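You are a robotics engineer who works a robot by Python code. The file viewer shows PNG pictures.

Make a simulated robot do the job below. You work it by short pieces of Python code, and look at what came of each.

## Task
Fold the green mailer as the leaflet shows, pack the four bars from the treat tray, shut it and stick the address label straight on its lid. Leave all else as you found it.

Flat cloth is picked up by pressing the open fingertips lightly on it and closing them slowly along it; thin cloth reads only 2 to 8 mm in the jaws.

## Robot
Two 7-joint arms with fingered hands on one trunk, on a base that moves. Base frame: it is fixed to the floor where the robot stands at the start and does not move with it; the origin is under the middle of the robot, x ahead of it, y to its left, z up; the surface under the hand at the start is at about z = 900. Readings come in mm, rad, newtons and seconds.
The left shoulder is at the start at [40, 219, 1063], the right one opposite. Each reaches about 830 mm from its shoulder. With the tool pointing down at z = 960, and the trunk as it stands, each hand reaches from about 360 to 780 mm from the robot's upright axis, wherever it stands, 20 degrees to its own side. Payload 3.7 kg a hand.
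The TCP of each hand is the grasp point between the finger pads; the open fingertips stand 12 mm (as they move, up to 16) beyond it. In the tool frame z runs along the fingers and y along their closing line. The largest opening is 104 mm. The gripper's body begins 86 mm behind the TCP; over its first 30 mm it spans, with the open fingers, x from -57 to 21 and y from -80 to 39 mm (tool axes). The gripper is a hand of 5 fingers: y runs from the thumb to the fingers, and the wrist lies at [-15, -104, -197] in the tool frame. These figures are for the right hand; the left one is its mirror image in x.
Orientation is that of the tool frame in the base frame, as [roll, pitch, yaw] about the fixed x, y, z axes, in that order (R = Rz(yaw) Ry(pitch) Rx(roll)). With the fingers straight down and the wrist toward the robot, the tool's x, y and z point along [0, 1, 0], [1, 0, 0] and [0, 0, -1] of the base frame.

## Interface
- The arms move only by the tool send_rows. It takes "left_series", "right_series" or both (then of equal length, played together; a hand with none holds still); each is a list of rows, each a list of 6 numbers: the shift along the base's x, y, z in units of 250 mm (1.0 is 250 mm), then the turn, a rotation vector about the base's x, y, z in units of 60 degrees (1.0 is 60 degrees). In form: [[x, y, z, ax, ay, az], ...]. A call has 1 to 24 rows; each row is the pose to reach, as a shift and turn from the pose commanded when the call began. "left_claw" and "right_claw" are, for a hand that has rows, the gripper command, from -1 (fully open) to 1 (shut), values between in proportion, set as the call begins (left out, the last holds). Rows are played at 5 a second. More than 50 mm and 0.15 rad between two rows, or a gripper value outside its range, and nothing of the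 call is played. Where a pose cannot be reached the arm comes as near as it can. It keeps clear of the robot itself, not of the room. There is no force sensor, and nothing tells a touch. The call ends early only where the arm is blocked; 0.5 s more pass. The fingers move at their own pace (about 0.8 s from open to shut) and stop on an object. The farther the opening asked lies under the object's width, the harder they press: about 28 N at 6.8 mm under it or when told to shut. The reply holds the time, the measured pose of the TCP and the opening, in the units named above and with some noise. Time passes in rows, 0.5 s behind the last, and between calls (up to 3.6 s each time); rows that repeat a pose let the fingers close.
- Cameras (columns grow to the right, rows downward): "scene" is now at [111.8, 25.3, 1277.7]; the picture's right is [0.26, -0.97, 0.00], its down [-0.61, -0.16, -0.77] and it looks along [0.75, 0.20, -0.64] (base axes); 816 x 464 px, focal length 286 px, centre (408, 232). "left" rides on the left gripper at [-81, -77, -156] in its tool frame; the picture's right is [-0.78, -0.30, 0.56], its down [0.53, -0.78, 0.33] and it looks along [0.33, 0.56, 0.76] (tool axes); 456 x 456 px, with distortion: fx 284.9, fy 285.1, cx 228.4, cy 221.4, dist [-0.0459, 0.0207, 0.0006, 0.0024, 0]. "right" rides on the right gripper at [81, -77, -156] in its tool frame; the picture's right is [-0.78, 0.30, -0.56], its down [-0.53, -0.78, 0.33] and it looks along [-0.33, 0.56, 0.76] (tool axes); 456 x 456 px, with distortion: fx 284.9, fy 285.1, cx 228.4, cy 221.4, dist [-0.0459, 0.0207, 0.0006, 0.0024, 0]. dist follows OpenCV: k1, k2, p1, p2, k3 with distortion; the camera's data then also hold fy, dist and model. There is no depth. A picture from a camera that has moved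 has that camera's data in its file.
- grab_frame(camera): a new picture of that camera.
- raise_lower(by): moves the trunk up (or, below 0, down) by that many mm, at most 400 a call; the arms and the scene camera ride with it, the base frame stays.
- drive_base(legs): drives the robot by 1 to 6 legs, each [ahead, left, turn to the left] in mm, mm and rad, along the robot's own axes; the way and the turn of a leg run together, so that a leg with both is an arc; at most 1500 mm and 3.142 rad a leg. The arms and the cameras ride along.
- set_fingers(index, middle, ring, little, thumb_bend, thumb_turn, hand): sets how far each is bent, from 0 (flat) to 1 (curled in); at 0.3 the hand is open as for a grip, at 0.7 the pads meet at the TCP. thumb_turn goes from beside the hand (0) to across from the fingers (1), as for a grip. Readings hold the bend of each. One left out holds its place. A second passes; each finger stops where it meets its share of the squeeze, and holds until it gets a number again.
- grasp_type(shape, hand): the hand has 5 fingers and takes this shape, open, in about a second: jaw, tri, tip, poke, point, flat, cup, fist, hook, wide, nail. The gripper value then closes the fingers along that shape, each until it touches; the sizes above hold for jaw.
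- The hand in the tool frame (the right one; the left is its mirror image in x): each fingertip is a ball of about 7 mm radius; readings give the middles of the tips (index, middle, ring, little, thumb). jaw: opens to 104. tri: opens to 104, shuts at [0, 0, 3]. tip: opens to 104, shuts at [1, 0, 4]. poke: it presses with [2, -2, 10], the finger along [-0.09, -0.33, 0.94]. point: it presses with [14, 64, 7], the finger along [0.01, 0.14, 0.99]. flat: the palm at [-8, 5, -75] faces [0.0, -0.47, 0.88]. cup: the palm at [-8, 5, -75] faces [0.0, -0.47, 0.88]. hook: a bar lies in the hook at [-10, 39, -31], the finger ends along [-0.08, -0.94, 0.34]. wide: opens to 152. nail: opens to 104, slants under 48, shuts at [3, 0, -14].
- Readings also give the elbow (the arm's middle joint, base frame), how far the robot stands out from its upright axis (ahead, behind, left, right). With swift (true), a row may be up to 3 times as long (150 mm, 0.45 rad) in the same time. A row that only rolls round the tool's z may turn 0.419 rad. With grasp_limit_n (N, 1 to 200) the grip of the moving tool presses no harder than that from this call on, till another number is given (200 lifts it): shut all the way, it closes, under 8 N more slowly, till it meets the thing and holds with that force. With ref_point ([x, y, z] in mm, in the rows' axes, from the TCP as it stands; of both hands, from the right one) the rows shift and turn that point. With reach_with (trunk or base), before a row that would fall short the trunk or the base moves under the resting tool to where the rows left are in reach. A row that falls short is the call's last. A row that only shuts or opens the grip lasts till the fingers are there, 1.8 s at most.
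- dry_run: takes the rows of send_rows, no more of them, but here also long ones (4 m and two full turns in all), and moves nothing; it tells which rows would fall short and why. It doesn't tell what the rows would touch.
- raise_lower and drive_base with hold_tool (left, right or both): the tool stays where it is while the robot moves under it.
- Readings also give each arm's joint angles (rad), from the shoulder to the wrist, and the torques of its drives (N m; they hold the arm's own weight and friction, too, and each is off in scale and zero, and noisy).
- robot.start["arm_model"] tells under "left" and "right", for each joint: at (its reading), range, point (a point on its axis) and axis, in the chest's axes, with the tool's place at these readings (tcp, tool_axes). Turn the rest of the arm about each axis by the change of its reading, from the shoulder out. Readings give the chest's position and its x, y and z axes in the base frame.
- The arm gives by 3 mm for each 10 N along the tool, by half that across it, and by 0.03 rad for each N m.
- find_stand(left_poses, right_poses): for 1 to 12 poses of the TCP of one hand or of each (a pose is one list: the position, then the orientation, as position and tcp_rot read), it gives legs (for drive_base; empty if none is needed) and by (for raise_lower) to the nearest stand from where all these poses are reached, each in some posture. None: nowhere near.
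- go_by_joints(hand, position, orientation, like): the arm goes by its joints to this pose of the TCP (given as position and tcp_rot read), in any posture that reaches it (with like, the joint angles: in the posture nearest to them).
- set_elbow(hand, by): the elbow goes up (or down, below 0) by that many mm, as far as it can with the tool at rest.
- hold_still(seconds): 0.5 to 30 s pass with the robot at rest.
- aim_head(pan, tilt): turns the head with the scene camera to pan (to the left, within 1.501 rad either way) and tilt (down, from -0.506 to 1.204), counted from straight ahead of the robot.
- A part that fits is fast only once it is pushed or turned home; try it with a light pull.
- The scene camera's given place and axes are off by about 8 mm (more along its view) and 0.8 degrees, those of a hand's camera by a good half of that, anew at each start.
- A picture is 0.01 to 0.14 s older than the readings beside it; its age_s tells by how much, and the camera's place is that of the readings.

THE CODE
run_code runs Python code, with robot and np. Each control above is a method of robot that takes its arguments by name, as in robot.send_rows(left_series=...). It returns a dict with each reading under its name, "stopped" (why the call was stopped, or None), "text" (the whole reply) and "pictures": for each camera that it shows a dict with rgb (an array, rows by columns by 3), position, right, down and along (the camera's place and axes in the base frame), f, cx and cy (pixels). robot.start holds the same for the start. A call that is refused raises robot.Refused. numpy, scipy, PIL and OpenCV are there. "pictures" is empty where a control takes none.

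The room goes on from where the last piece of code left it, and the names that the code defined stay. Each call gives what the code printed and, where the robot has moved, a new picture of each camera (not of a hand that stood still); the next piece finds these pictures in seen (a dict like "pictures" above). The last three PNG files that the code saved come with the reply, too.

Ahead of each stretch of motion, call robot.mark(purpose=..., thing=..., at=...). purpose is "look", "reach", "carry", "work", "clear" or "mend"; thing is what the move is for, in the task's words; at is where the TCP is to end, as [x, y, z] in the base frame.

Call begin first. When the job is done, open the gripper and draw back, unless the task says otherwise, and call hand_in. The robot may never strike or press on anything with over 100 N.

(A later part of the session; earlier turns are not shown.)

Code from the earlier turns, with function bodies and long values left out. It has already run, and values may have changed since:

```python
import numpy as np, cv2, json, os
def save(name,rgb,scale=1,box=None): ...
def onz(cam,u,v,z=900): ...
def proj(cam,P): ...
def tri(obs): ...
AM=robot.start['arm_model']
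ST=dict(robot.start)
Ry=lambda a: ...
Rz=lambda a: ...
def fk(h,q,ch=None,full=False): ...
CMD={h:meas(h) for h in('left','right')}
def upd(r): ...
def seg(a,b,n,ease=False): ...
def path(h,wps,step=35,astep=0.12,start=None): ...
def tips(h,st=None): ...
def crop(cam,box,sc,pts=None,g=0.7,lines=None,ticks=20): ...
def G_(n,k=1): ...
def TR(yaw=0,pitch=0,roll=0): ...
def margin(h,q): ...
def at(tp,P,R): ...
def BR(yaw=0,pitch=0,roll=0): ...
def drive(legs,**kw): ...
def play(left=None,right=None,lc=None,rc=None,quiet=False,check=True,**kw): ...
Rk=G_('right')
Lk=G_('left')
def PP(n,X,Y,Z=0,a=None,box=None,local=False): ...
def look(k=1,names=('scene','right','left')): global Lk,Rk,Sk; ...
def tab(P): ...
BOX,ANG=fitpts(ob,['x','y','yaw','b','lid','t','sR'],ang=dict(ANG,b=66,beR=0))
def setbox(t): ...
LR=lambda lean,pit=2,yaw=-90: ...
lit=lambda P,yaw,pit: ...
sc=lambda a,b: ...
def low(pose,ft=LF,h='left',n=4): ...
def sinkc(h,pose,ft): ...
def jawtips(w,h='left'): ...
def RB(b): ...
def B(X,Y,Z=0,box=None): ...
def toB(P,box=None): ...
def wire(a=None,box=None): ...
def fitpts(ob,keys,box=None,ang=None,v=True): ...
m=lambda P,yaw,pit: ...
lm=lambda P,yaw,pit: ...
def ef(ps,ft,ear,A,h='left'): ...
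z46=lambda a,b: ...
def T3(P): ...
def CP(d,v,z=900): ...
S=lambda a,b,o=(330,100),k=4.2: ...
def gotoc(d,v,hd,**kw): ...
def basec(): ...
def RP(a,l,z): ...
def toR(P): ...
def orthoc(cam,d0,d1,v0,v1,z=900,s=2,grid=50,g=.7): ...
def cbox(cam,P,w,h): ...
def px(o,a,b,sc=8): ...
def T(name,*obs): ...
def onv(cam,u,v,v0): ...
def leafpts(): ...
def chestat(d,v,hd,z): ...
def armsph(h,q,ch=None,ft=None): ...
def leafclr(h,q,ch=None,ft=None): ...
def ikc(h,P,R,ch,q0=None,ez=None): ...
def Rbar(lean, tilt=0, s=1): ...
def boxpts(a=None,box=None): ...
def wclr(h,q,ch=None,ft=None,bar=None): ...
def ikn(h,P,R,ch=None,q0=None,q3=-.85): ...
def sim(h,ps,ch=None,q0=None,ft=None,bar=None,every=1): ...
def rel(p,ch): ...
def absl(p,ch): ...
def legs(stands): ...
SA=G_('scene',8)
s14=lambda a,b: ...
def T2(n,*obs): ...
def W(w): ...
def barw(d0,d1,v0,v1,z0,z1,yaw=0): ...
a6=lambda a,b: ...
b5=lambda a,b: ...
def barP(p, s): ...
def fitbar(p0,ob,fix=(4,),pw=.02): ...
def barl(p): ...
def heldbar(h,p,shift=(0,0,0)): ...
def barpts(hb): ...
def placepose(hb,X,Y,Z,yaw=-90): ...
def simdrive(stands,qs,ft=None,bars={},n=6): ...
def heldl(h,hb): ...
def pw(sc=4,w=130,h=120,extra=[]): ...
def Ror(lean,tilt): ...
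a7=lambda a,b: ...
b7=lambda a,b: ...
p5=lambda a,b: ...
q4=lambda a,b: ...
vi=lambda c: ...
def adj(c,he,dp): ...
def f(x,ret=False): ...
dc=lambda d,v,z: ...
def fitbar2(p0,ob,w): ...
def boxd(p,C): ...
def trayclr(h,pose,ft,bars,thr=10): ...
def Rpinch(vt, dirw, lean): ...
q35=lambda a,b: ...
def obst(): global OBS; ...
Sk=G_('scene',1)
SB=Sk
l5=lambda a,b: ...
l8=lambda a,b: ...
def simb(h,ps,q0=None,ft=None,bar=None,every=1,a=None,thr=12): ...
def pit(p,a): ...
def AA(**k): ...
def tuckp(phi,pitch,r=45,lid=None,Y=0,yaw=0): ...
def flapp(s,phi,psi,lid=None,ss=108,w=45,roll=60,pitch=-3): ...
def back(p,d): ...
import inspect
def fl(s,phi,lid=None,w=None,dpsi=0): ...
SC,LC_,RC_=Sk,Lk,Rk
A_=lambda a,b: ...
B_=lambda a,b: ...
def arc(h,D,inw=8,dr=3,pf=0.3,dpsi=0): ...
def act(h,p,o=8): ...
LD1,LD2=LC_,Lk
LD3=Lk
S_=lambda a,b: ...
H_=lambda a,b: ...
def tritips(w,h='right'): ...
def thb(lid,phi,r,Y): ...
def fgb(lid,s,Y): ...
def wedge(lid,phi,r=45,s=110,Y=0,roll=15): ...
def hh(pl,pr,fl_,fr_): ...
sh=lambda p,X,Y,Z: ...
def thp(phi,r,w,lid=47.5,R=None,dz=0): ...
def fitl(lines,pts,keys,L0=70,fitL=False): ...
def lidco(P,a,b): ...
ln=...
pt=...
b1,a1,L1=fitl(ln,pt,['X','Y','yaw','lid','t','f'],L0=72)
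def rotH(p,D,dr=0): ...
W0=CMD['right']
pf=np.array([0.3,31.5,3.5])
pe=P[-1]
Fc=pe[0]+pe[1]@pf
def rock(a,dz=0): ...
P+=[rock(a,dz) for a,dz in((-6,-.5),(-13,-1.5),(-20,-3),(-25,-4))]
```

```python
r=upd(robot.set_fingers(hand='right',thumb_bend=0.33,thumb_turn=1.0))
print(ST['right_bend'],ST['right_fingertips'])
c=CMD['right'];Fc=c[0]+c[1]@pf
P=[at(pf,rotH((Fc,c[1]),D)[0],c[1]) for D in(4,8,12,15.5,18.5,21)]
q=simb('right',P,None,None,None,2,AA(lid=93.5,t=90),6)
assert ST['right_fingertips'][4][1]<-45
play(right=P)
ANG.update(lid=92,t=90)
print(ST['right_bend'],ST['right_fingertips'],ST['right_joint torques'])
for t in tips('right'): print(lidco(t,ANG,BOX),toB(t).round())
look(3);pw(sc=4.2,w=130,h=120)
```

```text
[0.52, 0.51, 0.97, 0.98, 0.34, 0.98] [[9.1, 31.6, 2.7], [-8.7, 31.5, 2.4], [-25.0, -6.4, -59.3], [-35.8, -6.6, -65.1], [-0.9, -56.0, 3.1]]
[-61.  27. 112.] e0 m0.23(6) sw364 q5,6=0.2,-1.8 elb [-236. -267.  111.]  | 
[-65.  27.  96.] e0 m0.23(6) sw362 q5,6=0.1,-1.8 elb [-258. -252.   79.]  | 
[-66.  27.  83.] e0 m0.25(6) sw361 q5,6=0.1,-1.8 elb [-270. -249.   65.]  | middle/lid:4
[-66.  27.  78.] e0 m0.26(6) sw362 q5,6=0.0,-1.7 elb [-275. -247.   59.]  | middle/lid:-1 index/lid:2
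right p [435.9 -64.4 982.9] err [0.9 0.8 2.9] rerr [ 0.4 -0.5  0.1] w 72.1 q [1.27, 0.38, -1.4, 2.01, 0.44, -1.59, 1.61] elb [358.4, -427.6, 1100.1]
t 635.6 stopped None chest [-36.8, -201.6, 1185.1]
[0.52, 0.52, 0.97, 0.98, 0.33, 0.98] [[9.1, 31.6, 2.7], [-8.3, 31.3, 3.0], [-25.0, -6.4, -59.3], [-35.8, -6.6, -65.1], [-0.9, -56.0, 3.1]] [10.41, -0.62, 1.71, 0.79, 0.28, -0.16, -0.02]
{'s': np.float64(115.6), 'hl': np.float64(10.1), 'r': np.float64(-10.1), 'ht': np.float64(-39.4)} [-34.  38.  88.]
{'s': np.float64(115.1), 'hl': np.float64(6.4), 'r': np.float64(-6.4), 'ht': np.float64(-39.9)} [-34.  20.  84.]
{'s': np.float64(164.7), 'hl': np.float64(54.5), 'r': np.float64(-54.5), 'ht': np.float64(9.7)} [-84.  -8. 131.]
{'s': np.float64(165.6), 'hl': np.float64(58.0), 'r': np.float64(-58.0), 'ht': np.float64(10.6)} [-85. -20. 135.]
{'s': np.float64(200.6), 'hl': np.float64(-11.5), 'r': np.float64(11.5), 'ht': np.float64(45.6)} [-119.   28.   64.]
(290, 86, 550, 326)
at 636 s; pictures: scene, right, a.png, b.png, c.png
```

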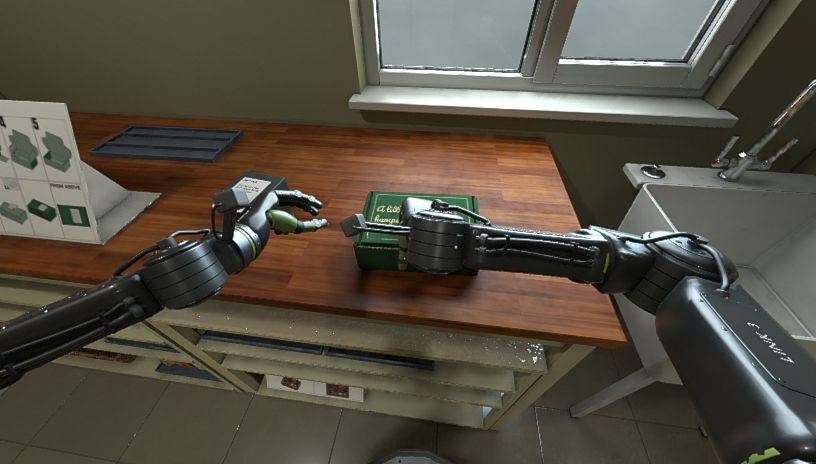

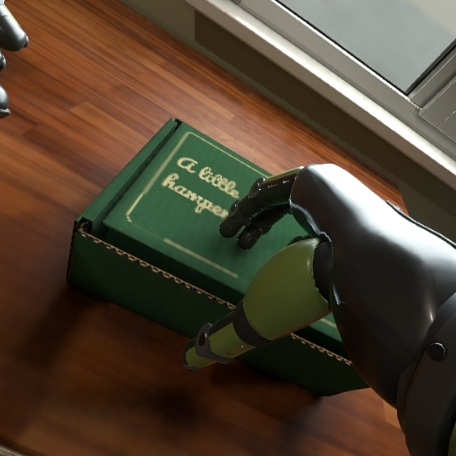

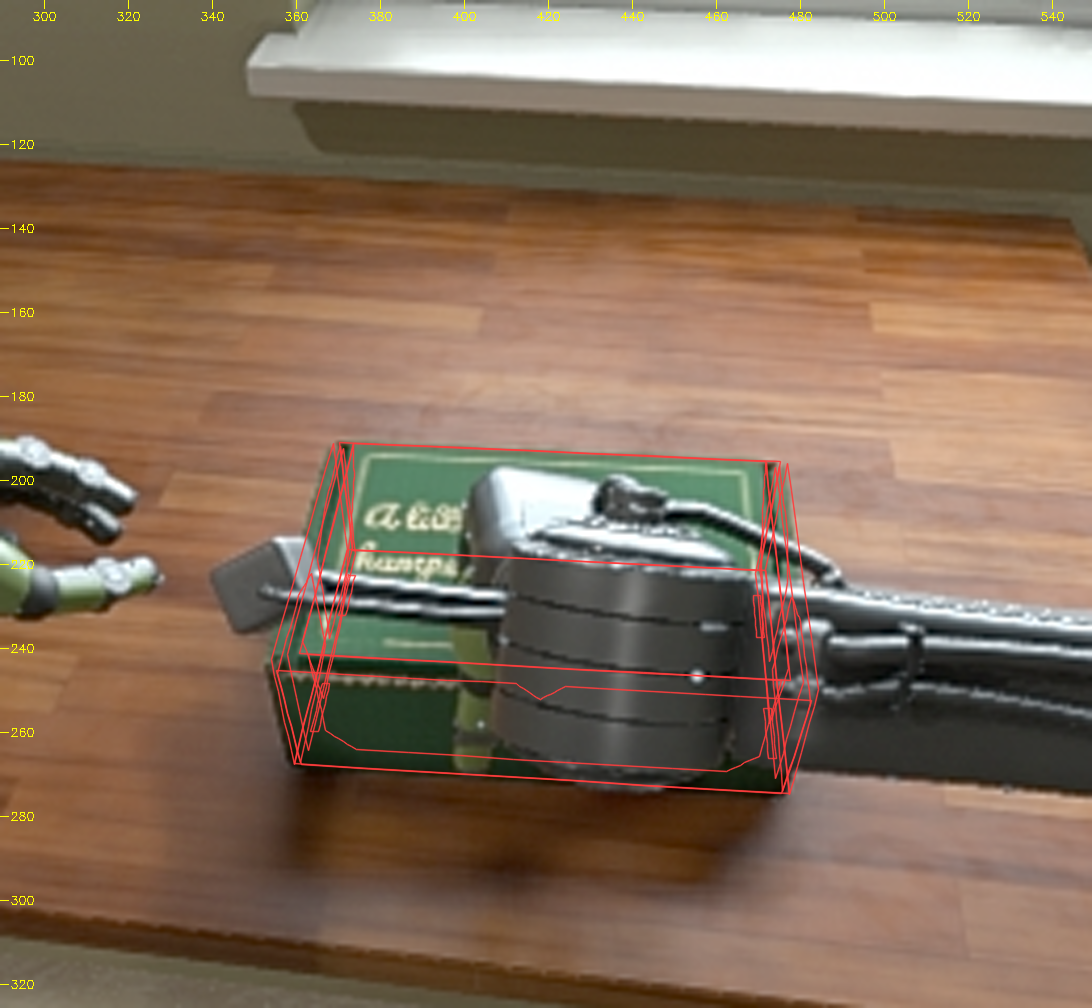

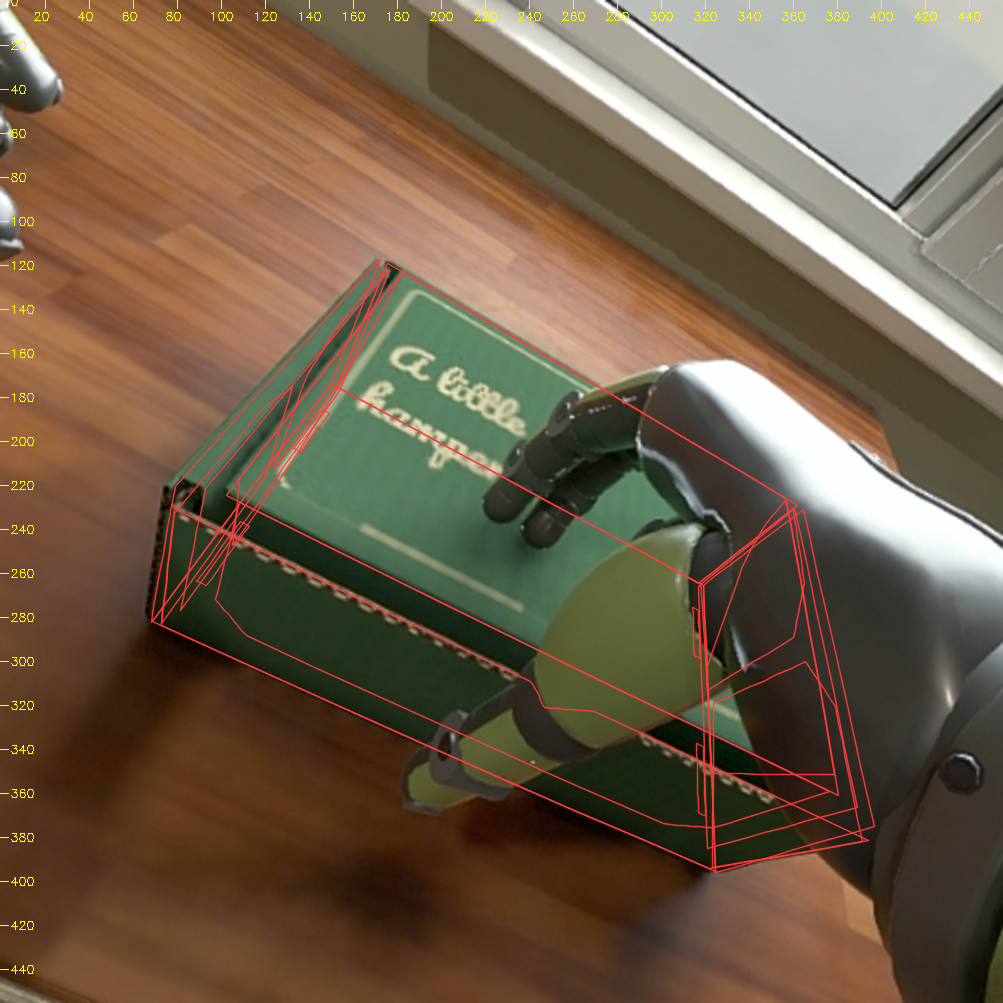

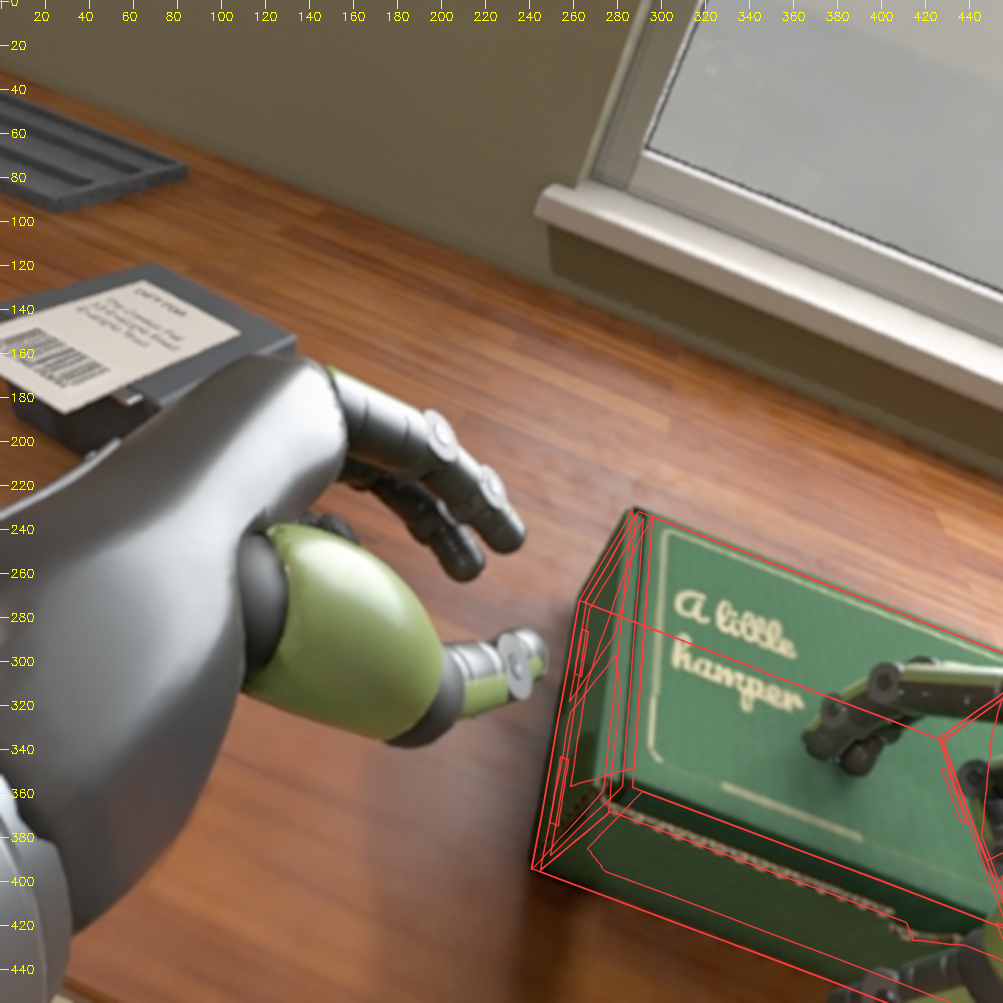

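```python
c=CMD['right']
play(right=[sh(c,0,0,-3.5)])
print([toB(t).round(1).tolist() for t in tips('right')][:2])
rw=(B(-20,-185,175),BR(0,22,25))
P=path('right',[(*sh(c,0,0,10),7),(*sh(c,0,-15,50),25),(*rw,38)])
q=simb('right',P,None,None,None,2,AA(lid=90),10)
robot.mark(purpose='clear',thing="lid of the green mailer",at=rw[0].tolist())
play(right=P)
ANG.update(lid=91)
look(4);pw(sc=5,w=110,h=100)
```

```text
right p [435.9 -64.2 982.4] err [0.9 1.  5.9] rerr [ 0.4 -0.8  0. ] w 72.0 q [1.26, 0.37, -1.4, 2.01, 0.43, -1.59, 1.61] elb [357.4, -425.8, 1096.8]
t 635.9 stopped None chest [-37.0, -201.9, 1185.1]
[[-34.4, 37.7, 87.2], [-33.5, 19.9, 83.3]]
[-66.  27.  81.] e0 m0.28(6) sw363 q5,6=0.1,-1.7 elb [-255. -269.   86.]  | middle/lid:-6 index/lid:-2
[-66.  20. 108.] e0 m0.20(6) sw356 q5,6=0.1,-1.8 elb [-254. -257.   86.]  | 
[-59. -20. 136.] e0 m0.25(6) sw334 q5,6=0.3,-1.8 elb [-245. -309.  111.]  | 
[-43. -86. 151.] e0 m0.32(4) sw314 q5,6=0.5,-1.5 elb [-270. -406.  148.]  | 
[ -28. -152.  167.] e0 m0.32(4) sw316 q5,6=0.7,-1.1 elb [-321. -482.  192.]  | 
[ -20. -185.  175.] e0 m0.36(4) sw324 q5,6=0.8,-1.0 elb [-350. -507.  212.]  | 
right p [ 522.  -265.4 1074.1] err [ 2.4  0.1 -2.9] rerr [-0.  -0.1 -0.2] w 72.0 q [1.2, 1.18, -1.09, 2.16, 0.78, -0.88, 1.29] elb [254.0, -653.7, 1145.7]
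t 639.0 stopped None chest [-35.8, -201.7, 1183.8]
(310, 105, 530, 305)
at 639 s; pictures: scene, right, a.png, b.png, c.png
```

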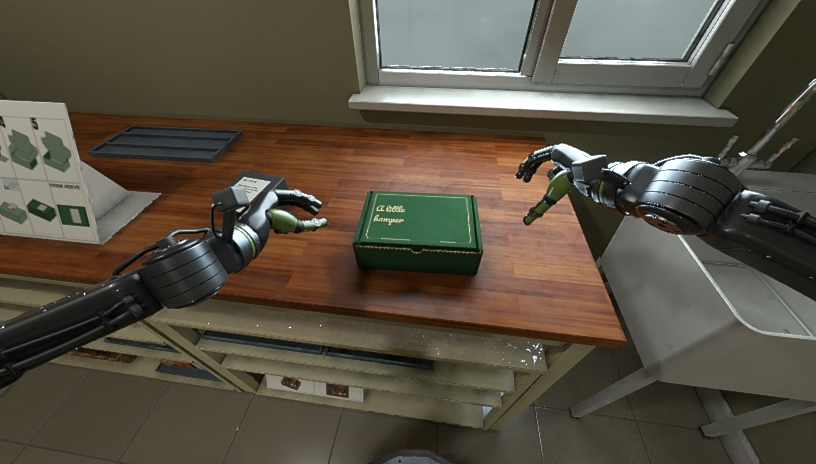

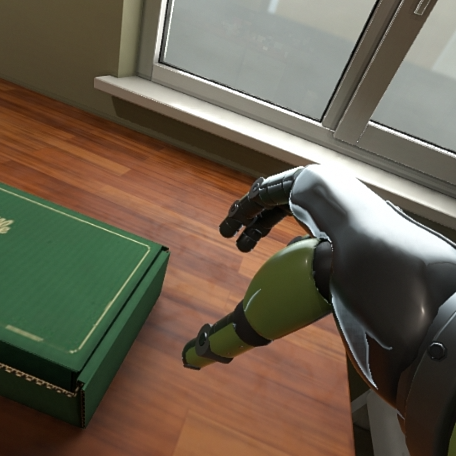

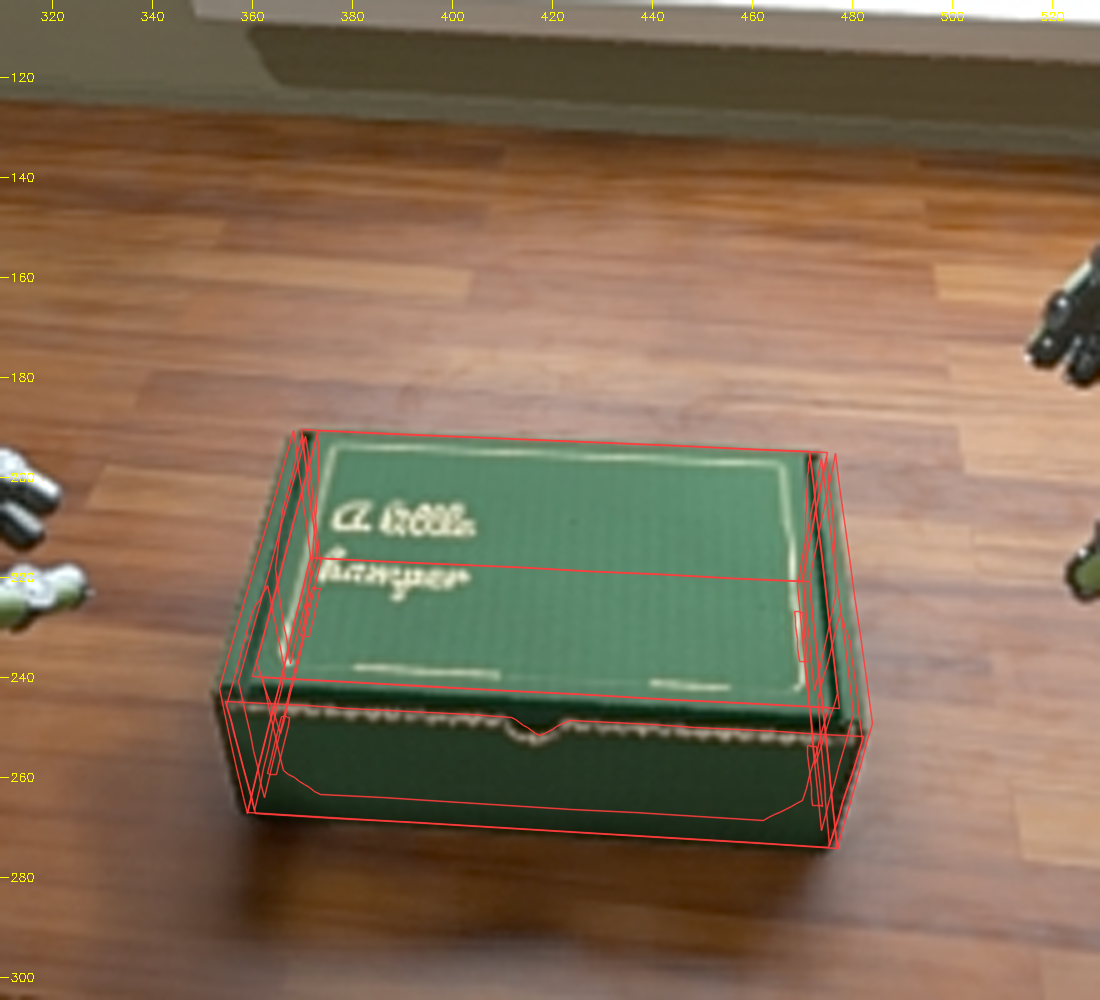

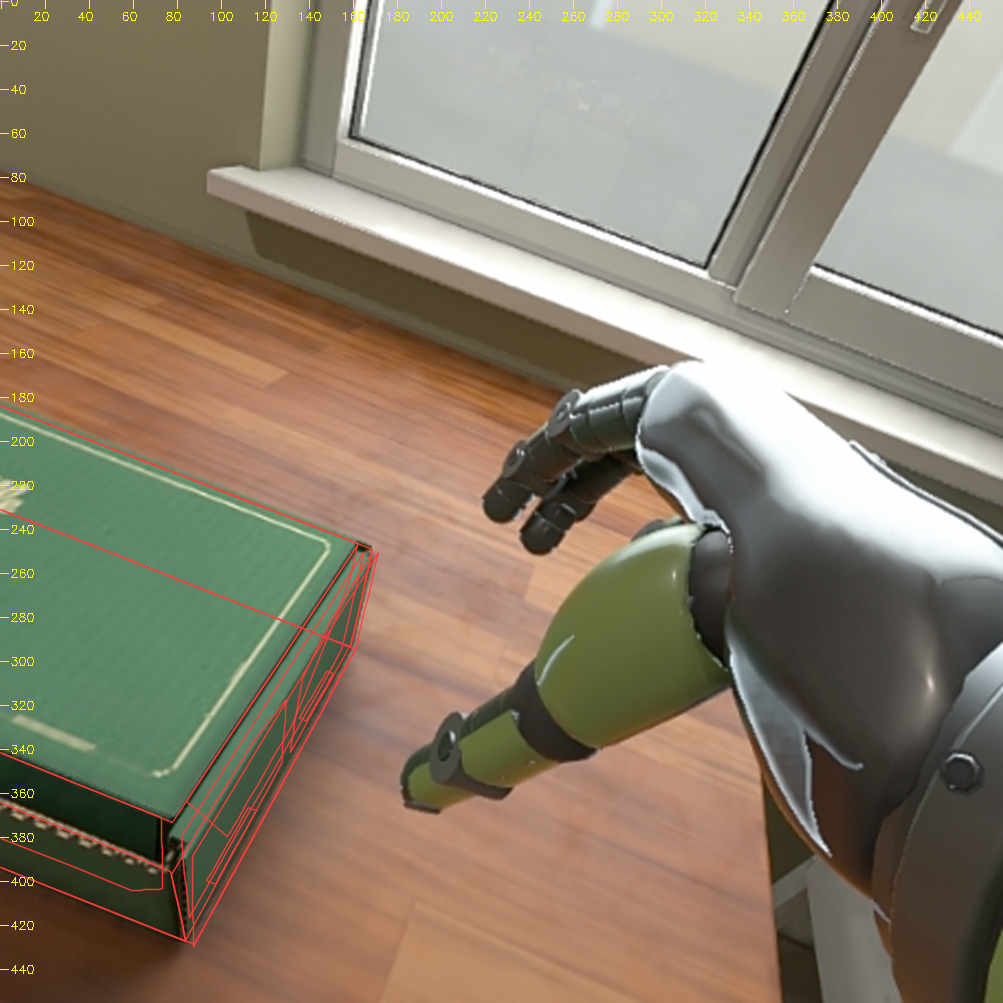

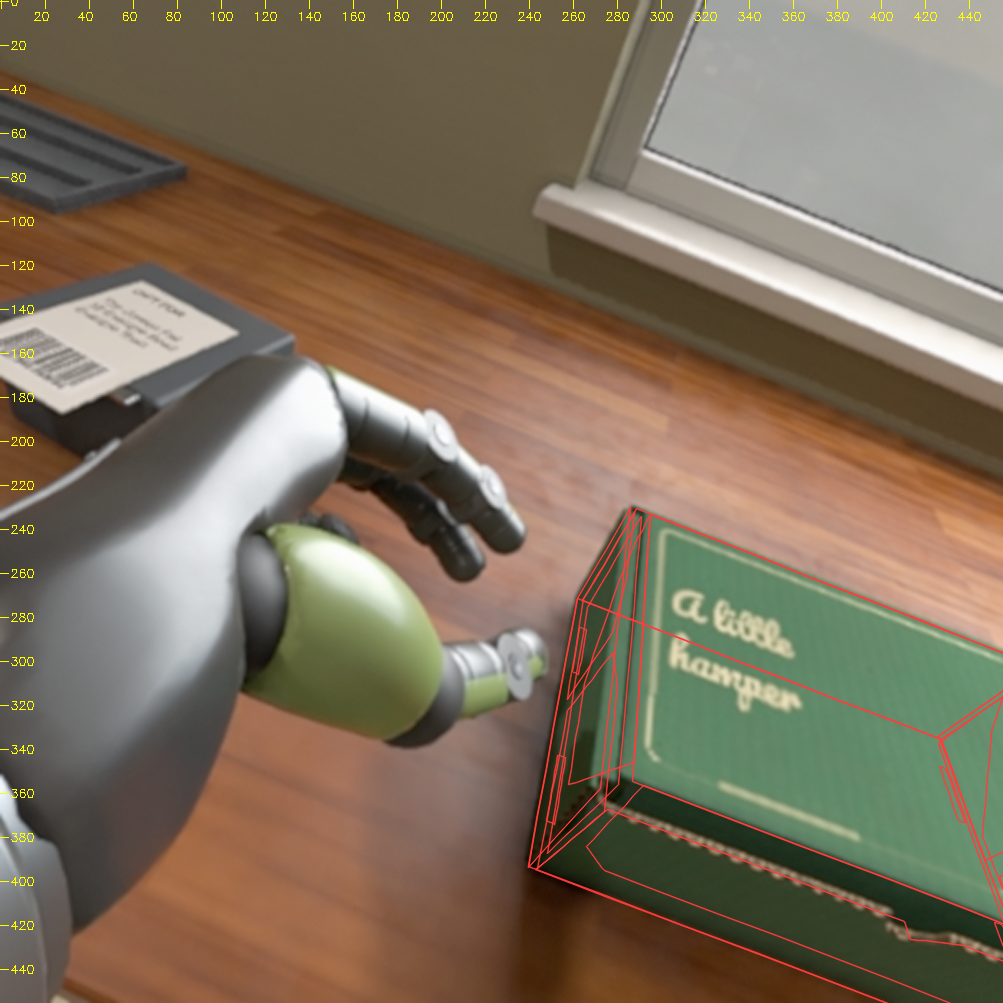

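```python
SBOX,RBOX,LBOX=Sk,Rk,Lk
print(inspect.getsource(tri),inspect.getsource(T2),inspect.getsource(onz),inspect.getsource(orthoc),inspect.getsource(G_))
save('a.png',crop(LD2,(0,60,160,190),7,g=.8))
save('b.png',crop(LD3,(15,30,175,160),7,g=.8))
save('c.png',crop(Lk,(0,105,160,235),7,g=.8))
```

```text
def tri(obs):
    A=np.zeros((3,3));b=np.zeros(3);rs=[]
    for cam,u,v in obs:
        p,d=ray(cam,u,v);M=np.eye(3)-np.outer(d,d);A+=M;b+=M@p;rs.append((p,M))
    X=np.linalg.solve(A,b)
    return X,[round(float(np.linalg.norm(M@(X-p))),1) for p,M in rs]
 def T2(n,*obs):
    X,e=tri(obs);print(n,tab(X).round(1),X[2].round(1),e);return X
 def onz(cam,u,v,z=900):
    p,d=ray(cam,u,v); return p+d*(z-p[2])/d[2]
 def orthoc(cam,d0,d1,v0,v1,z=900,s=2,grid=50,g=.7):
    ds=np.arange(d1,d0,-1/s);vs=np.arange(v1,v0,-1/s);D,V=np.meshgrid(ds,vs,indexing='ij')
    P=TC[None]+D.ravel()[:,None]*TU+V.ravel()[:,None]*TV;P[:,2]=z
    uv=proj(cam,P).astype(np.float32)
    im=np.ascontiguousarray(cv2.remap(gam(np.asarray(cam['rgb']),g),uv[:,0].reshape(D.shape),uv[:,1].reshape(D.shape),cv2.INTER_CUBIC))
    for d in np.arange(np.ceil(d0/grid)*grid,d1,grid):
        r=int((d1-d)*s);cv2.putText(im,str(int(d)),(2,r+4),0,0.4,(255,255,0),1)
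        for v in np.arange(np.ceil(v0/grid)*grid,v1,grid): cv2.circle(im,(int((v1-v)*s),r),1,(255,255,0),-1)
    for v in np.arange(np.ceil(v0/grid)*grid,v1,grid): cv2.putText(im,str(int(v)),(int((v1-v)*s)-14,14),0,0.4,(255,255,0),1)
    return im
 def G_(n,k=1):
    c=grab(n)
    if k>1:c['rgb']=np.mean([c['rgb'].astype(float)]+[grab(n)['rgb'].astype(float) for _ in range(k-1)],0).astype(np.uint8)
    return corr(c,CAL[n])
at 639 s; pictures: a.png, b.png, c.png
```

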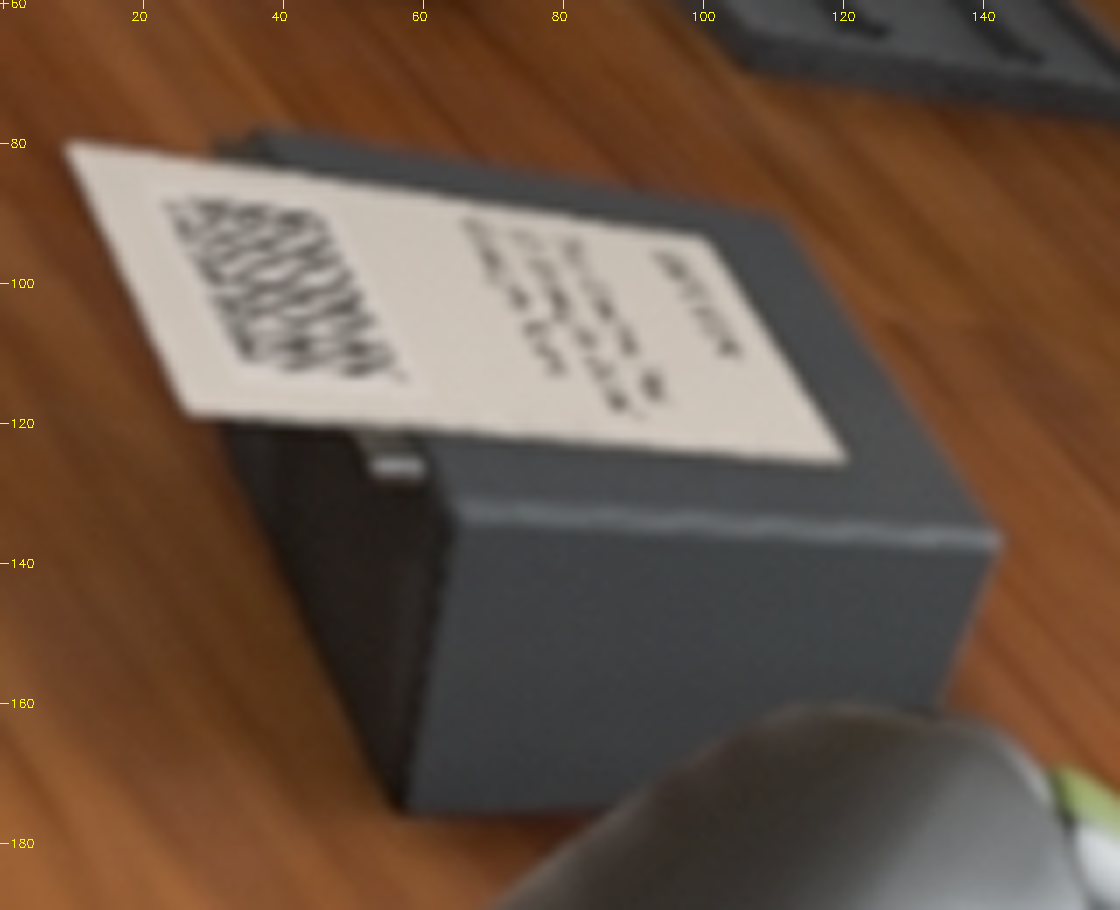

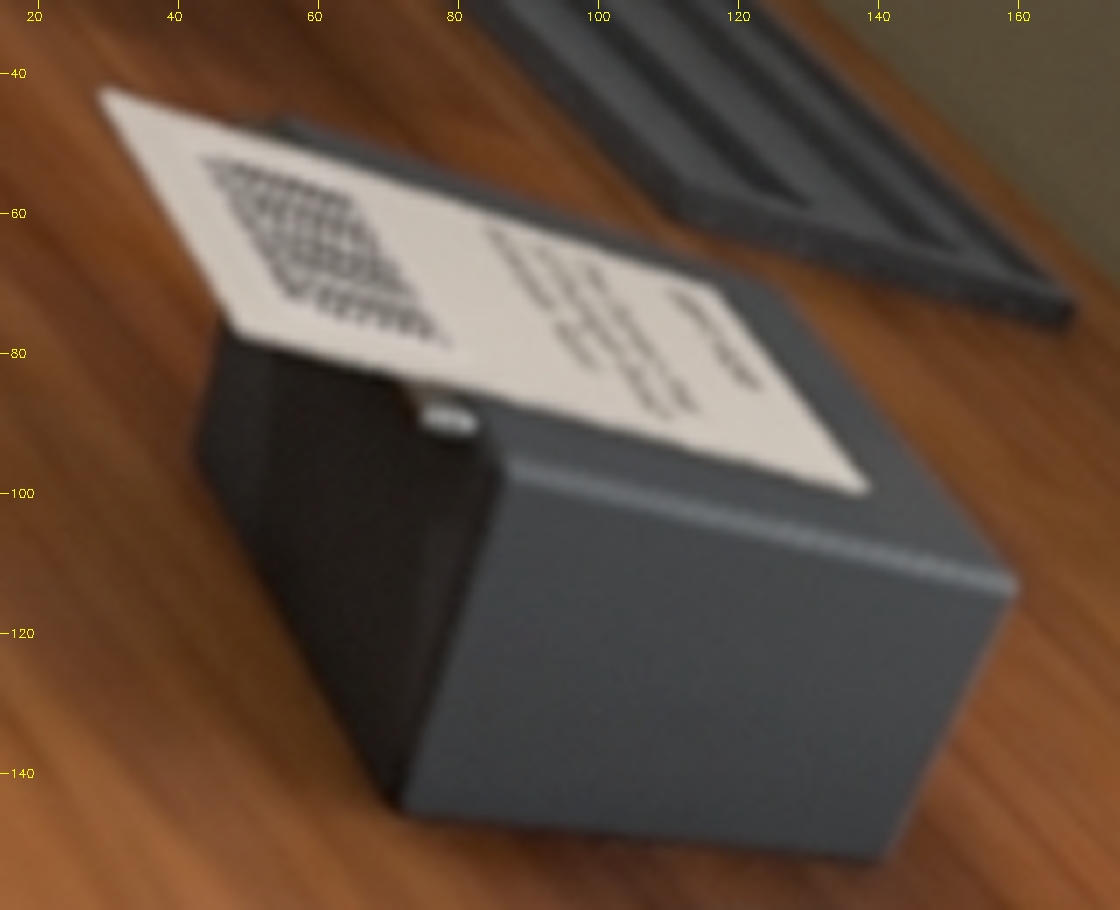

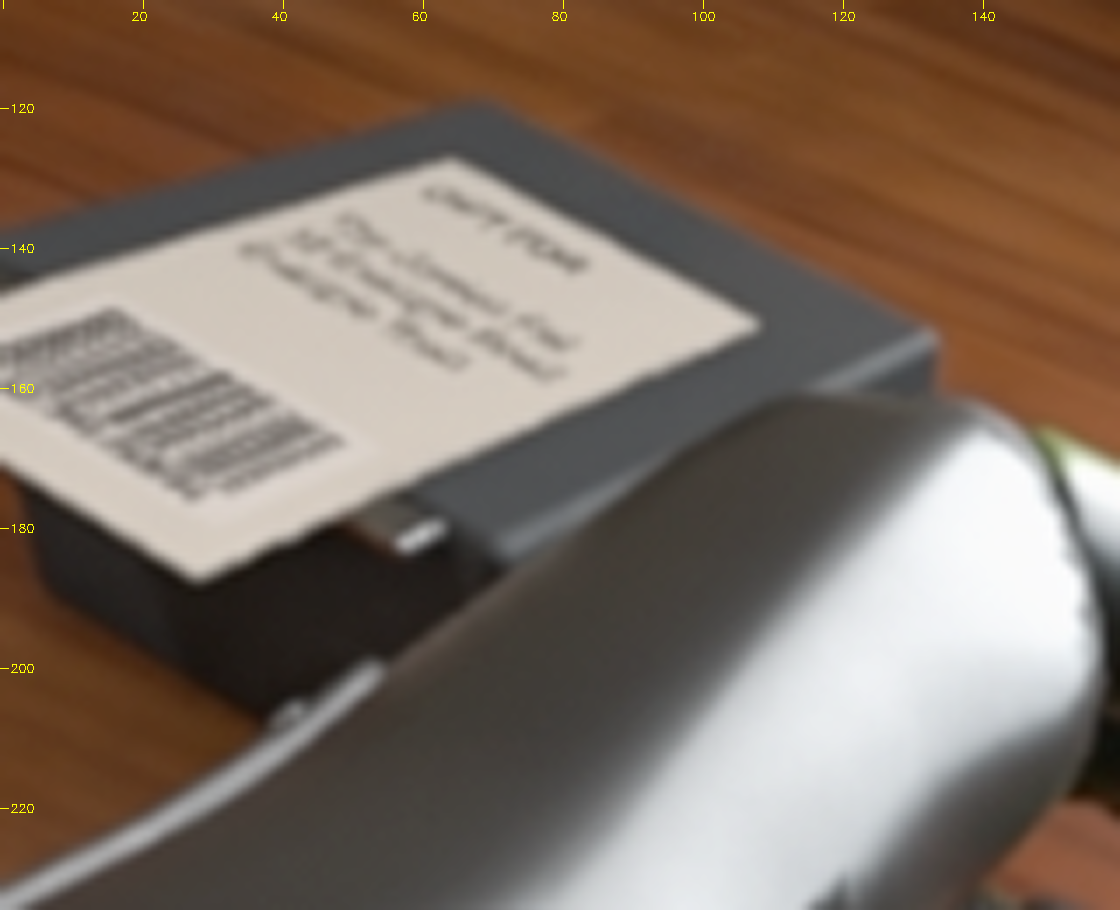

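```python
LD5=Lk
save('a.png',crop(SC,(200,160,300,235),10,g=.8))
for nm,c in(('b',SA),('c',SB)):
    u,v=proj(c,CP(230,805,960))[0];print(nm,u,v,tab(c['position']).round(),c['position'][2])
    bx=(int(u)-60,int(v)-50,int(u)+60,int(v)+50);print(bx);save(nm+'.png',crop(c,bx,9,g=.8))
```

```text
b 576.1348220651915 314.720600350316 [-188.  978.] 1408.0135533216903
(516, 264, 636, 364)
c 711.8598836732408 244.45690741894234 [-187. 1598.] 1404.6116124026576
(651, 194, 771, 294)
at 639 s; pictures: a.png, b.png, c.png
```

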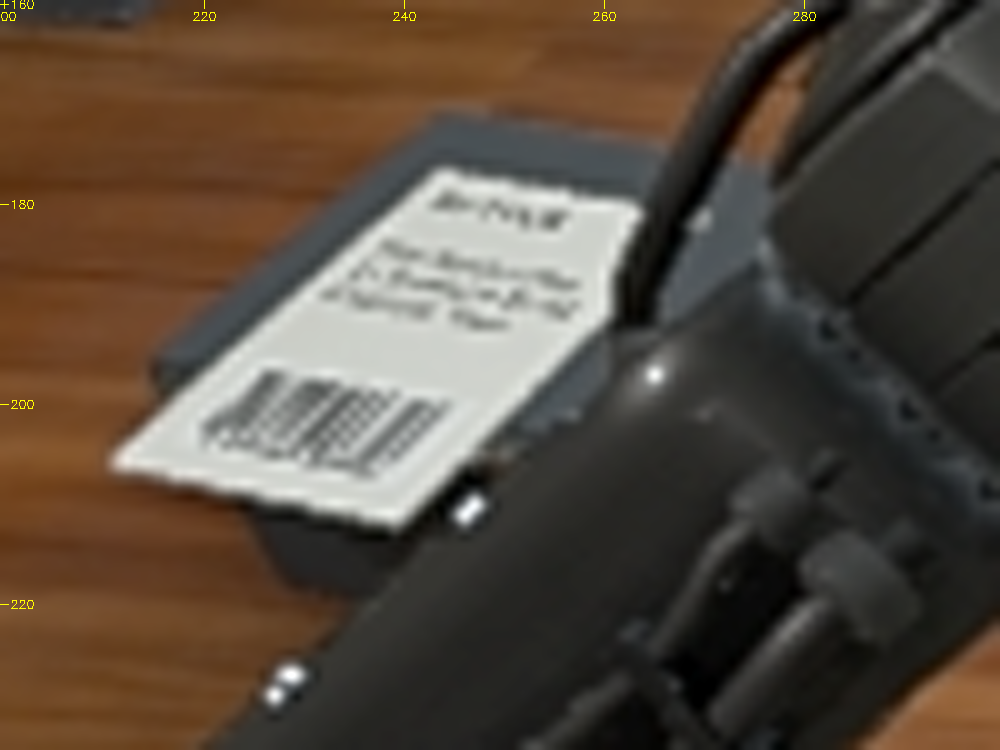

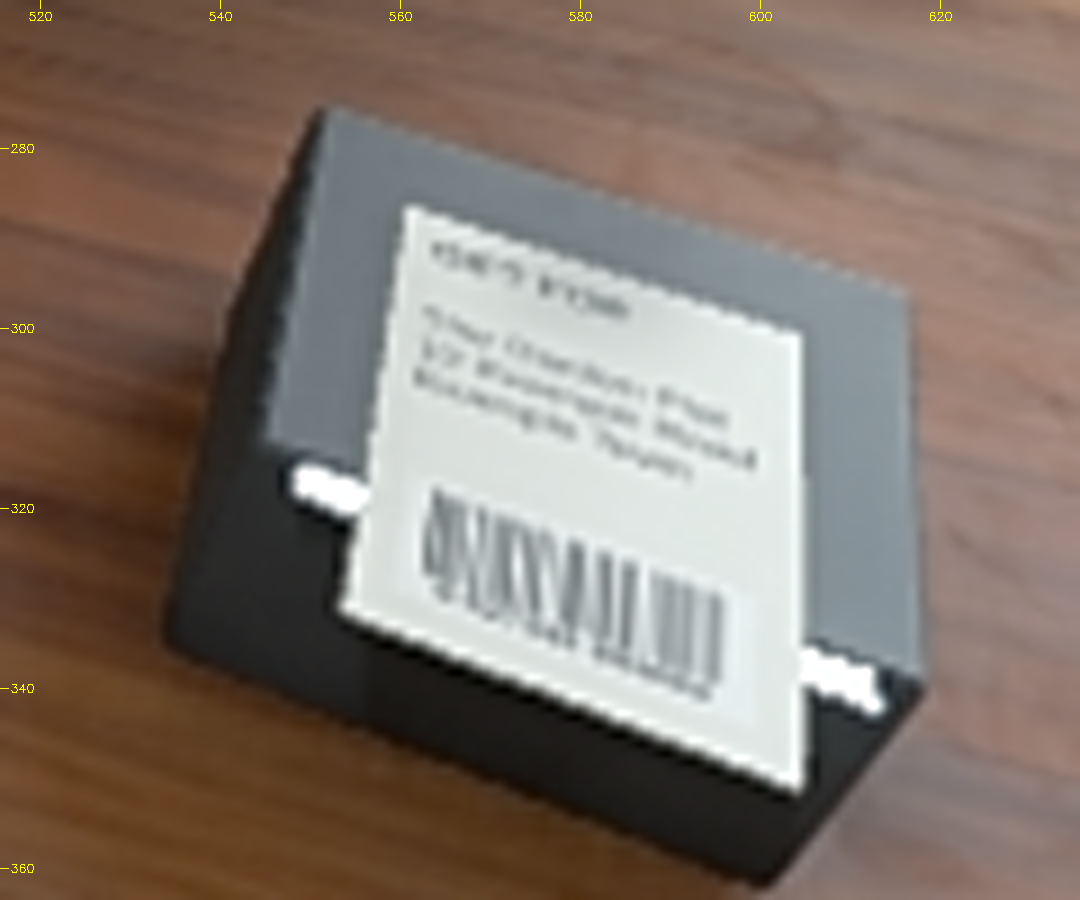

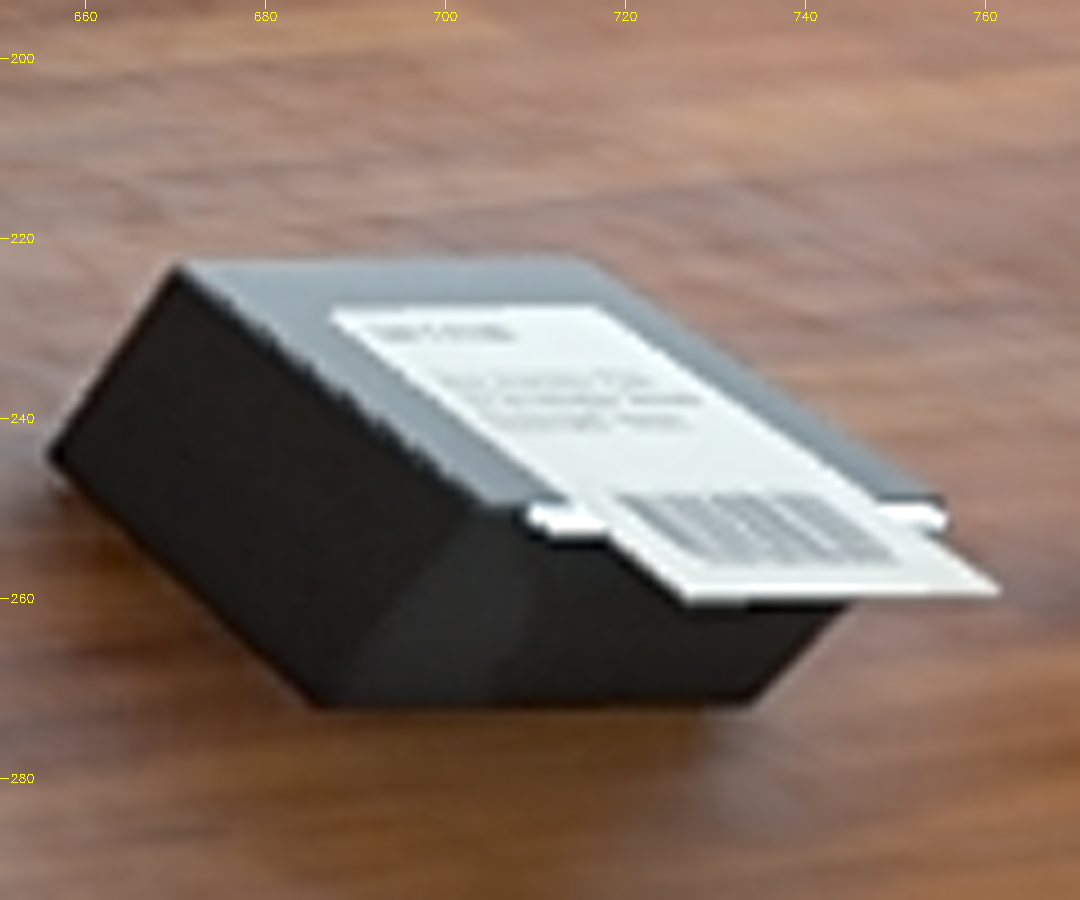

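```python
f2=lambda a,b:(LD2,*px((0,60),a,b,7));f3=lambda a,b:(LD3,*px((15,30),a,b,7));f5=lambda a,b:(LD5,*px((0,105),a,b,7));fs=lambda a,b:(SC,*px((200,160),a,b,10))
fa=lambda a,b:(SA,*px((516,264),a,b,9));fb=lambda a,b:(SB,*px((651,194),a,b,9))
OBL={'NL':[f2(62,140),f3(97,87),fs(108,465)],'NR':[f2(188,418),f3(235,337),f5(200,585),fs(400,530)],'FR':[f2(850,463),f3(872,495),f5(765,323)],'FL':[f2(706,237),f3(715,285),f5(452,155),fs(440,168)]}
OBA={'NL':[fa(338,610),fb(688,603)],'NR':[fa(803,795),fb(1003,593)],'FR':[fa(802,335),fb(595,306)],'FL':[fa(406,203),fb(328,311)]}
for nm,O in(('here',OBL),('old',OBA),('all',{k:OBL[k]+OBA[k] for k in OBL})):
    print(nm);C={k:T2(k,*v) for k,v in O.items()}
    u=(C['FL']+C['FR']-C['NL']-C['NR'])/2;v=(C['NL']+C['FL']-C['NR']-C['FR'])/2
    print('len',np.linalg.norm(u).round(1),'wid',np.linalg.norm(v).round(1),'yaw',np.degrees(np.arctan2(u[1],u[0])).round(1),np.degrees(np.arctan2(-v[0],v[1])).round(1))
T2('dFR',f2(455,515),f3(508,465),fa(922,678));T2('dBR',f2(1000,537),f3(1016,580),f5(938,335),fa(910,293));T2('dFRb',f2(400,815),f3(402,815),fa(765,888));T2('peel',f2(372,472),f3(422,425),f5(400,552),fa(882,712))
T2('dFL',fa(266,438),fb(482,503));T2('dBL',fa(325,105),fb(178,262))
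```

```text
here
NL [165.9 849. ] 973.9 [1.3, 1.5, 0.9]
NR [154.8 770.8] 973.5 [1.2, 1.2, 1.4, 2.0]
FR [265.  752.3] 977.8 [0.8, 0.6, 0.3]
FL [276.2 829.5] 977.8 [1.1, 1.0, 1.2, 1.6]
len 112.0 wid 78.4 yaw -2.6 -0.9
old
NL [165.5 849.9] 973.8 [0.3, 0.3]
NR [155.8 772.9] 973.7 [0.8, 0.8]
FR [269.5 758.2] 975.6 [0.6, 0.6]
FL [277.6 834.8] 977.2 [0.0, 0.0]
len 113.9 wid 77.3 yaw -0.3 0.6
all
NL [166.  849.5] 973.5 [1.2, 1.7, 0.7, 0.3, 0.6]
NR [155.9 772.2] 972.7 [1.3, 1.3, 1.7, 1.8, 0.5, 1.4]
FR [270.  757.1] 974.6 [1.2, 1.4, 1.1, 0.7, 1.0]
FL [279.2 833.1] 975.7 [1.1, 1.6, 1.8, 0.9, 1.2, 0.7]
len 114.8 wid 77.3 yaw -0.7 0.0
dFR [188.4 748.3] 972.2 [2.2, 1.3, 1.1]
dBR [291.2 733.7] 973.7 [0.9, 2.0, 1.5, 0.6]
dFRb [188.4 748.4] 900.6 [1.1, 1.8, 0.9]
peel [178.1 756.6] 972.9 [0.7, 0.7, 0.6, 0.6]
dFL [205.  862.2] 972.5 [0.4, 0.4]
dBL [307.6 849.9] 973.8 [0.4, 0.4]
at 639 s; pictures: none, as the robot has not moved
```

```python
LAB=dict(o=CP(160.6,810.4,974),yaw=-0.8)
def LP_(u,v,z=0): return LAB['o']+Rz(LAB['yaw'])@np.array([u,v,z],float)
def toL(P): return Rz(LAB['yaw']).T@(np.array(P)-LAB['o'])
print(LAB['o'],ST['left_joint angles'])
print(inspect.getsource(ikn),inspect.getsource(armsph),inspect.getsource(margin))
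def tabclr(h,q,ft=None,ch=None):
    C,r=armsph(h,q,ch,ft);t=np.array([tab(w) for w in C]);d=np.sqrt(np.maximum(0,-t[:,0])**2+np.maximum(0,C[:,2]-900)**2)-r;i=d.argmin();return int(d[i]),i
for p_ in(60,65,70,74):
    pose=at([0,0,3],LP_(13,0,0),TR(LAB['yaw'],p_,0))
    q=None
    for s in seg(CMD['left'],pose,10): q,e=ikn('left',*s,None,q)
    pts=fk('left',q,None,True)[2]
    print(p_,round(e,1),np.round(q,2),margin('left',q).round(2),'elb',tab(pts[3]).round(),pts[3][2].round(),'wr',tab(pts[5]).round(),pts[5][2].round(),tabclr('left',q,tritips(0,'left')),wclr('left',q,None,tritips(0,'left')))
```

```text
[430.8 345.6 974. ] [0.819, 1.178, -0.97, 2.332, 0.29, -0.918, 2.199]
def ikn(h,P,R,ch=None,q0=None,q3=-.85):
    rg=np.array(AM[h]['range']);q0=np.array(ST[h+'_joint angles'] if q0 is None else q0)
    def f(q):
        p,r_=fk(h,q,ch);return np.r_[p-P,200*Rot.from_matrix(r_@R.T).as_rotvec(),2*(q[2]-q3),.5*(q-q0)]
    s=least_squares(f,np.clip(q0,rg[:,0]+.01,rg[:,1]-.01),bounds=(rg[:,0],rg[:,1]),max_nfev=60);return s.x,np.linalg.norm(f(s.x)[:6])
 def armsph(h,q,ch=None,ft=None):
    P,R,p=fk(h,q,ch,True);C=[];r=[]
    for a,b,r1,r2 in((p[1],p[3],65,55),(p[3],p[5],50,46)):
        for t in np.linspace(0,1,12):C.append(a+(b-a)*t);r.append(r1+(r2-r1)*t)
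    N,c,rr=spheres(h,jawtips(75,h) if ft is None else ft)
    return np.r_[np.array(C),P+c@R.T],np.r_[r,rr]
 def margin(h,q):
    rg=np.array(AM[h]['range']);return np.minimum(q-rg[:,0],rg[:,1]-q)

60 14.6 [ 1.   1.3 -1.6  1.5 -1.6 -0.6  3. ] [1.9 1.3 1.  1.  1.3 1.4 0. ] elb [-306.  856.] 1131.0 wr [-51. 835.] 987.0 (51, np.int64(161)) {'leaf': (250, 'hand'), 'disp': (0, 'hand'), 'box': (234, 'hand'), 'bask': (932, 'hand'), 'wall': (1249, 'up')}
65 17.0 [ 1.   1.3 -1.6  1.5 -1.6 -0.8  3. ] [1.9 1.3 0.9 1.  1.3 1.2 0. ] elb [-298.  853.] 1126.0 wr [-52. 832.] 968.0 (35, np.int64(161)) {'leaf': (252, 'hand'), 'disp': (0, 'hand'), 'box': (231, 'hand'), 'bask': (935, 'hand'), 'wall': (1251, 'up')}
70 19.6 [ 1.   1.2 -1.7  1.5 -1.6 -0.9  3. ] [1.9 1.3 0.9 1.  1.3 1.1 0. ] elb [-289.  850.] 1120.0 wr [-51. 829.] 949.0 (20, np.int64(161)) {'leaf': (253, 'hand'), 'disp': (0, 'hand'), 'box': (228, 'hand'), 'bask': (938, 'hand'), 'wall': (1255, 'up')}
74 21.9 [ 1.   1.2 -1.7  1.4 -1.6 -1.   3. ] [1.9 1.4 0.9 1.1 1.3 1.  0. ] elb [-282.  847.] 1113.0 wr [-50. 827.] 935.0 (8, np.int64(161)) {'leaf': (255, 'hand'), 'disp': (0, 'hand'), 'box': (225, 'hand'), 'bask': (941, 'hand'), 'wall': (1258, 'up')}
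at 639 s; pictures: none, as the robot has not moved
```

```python
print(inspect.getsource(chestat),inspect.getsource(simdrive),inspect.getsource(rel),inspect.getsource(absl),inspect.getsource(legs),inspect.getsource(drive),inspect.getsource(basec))
print(np.round(AM['left']['range'],2).tolist(),basec())
```

```text
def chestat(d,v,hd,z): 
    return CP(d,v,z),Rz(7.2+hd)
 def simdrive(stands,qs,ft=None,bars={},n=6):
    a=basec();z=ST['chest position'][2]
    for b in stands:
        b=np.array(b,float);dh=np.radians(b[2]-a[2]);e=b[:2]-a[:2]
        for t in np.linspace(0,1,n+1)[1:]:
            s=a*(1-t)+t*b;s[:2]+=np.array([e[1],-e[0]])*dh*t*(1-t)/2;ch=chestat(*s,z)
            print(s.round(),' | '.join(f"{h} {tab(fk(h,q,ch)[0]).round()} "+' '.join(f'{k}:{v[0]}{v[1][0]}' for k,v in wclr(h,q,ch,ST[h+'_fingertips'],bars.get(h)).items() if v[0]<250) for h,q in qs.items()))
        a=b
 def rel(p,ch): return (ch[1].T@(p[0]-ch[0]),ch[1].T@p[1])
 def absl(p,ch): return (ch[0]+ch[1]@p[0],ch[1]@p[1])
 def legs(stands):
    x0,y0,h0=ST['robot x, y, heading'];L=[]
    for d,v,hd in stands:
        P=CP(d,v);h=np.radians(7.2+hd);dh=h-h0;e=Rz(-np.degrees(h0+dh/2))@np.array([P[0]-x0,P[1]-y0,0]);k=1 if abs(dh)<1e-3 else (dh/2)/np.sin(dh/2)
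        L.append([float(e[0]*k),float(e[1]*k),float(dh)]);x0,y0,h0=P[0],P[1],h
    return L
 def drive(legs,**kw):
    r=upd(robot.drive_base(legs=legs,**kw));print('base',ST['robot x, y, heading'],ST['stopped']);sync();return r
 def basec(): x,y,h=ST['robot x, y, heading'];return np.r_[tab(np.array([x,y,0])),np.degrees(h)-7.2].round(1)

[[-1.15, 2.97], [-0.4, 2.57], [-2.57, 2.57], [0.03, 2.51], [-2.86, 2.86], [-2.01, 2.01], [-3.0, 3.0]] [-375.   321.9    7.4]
at 639 s; pictures: none, as the robot has not moved
```

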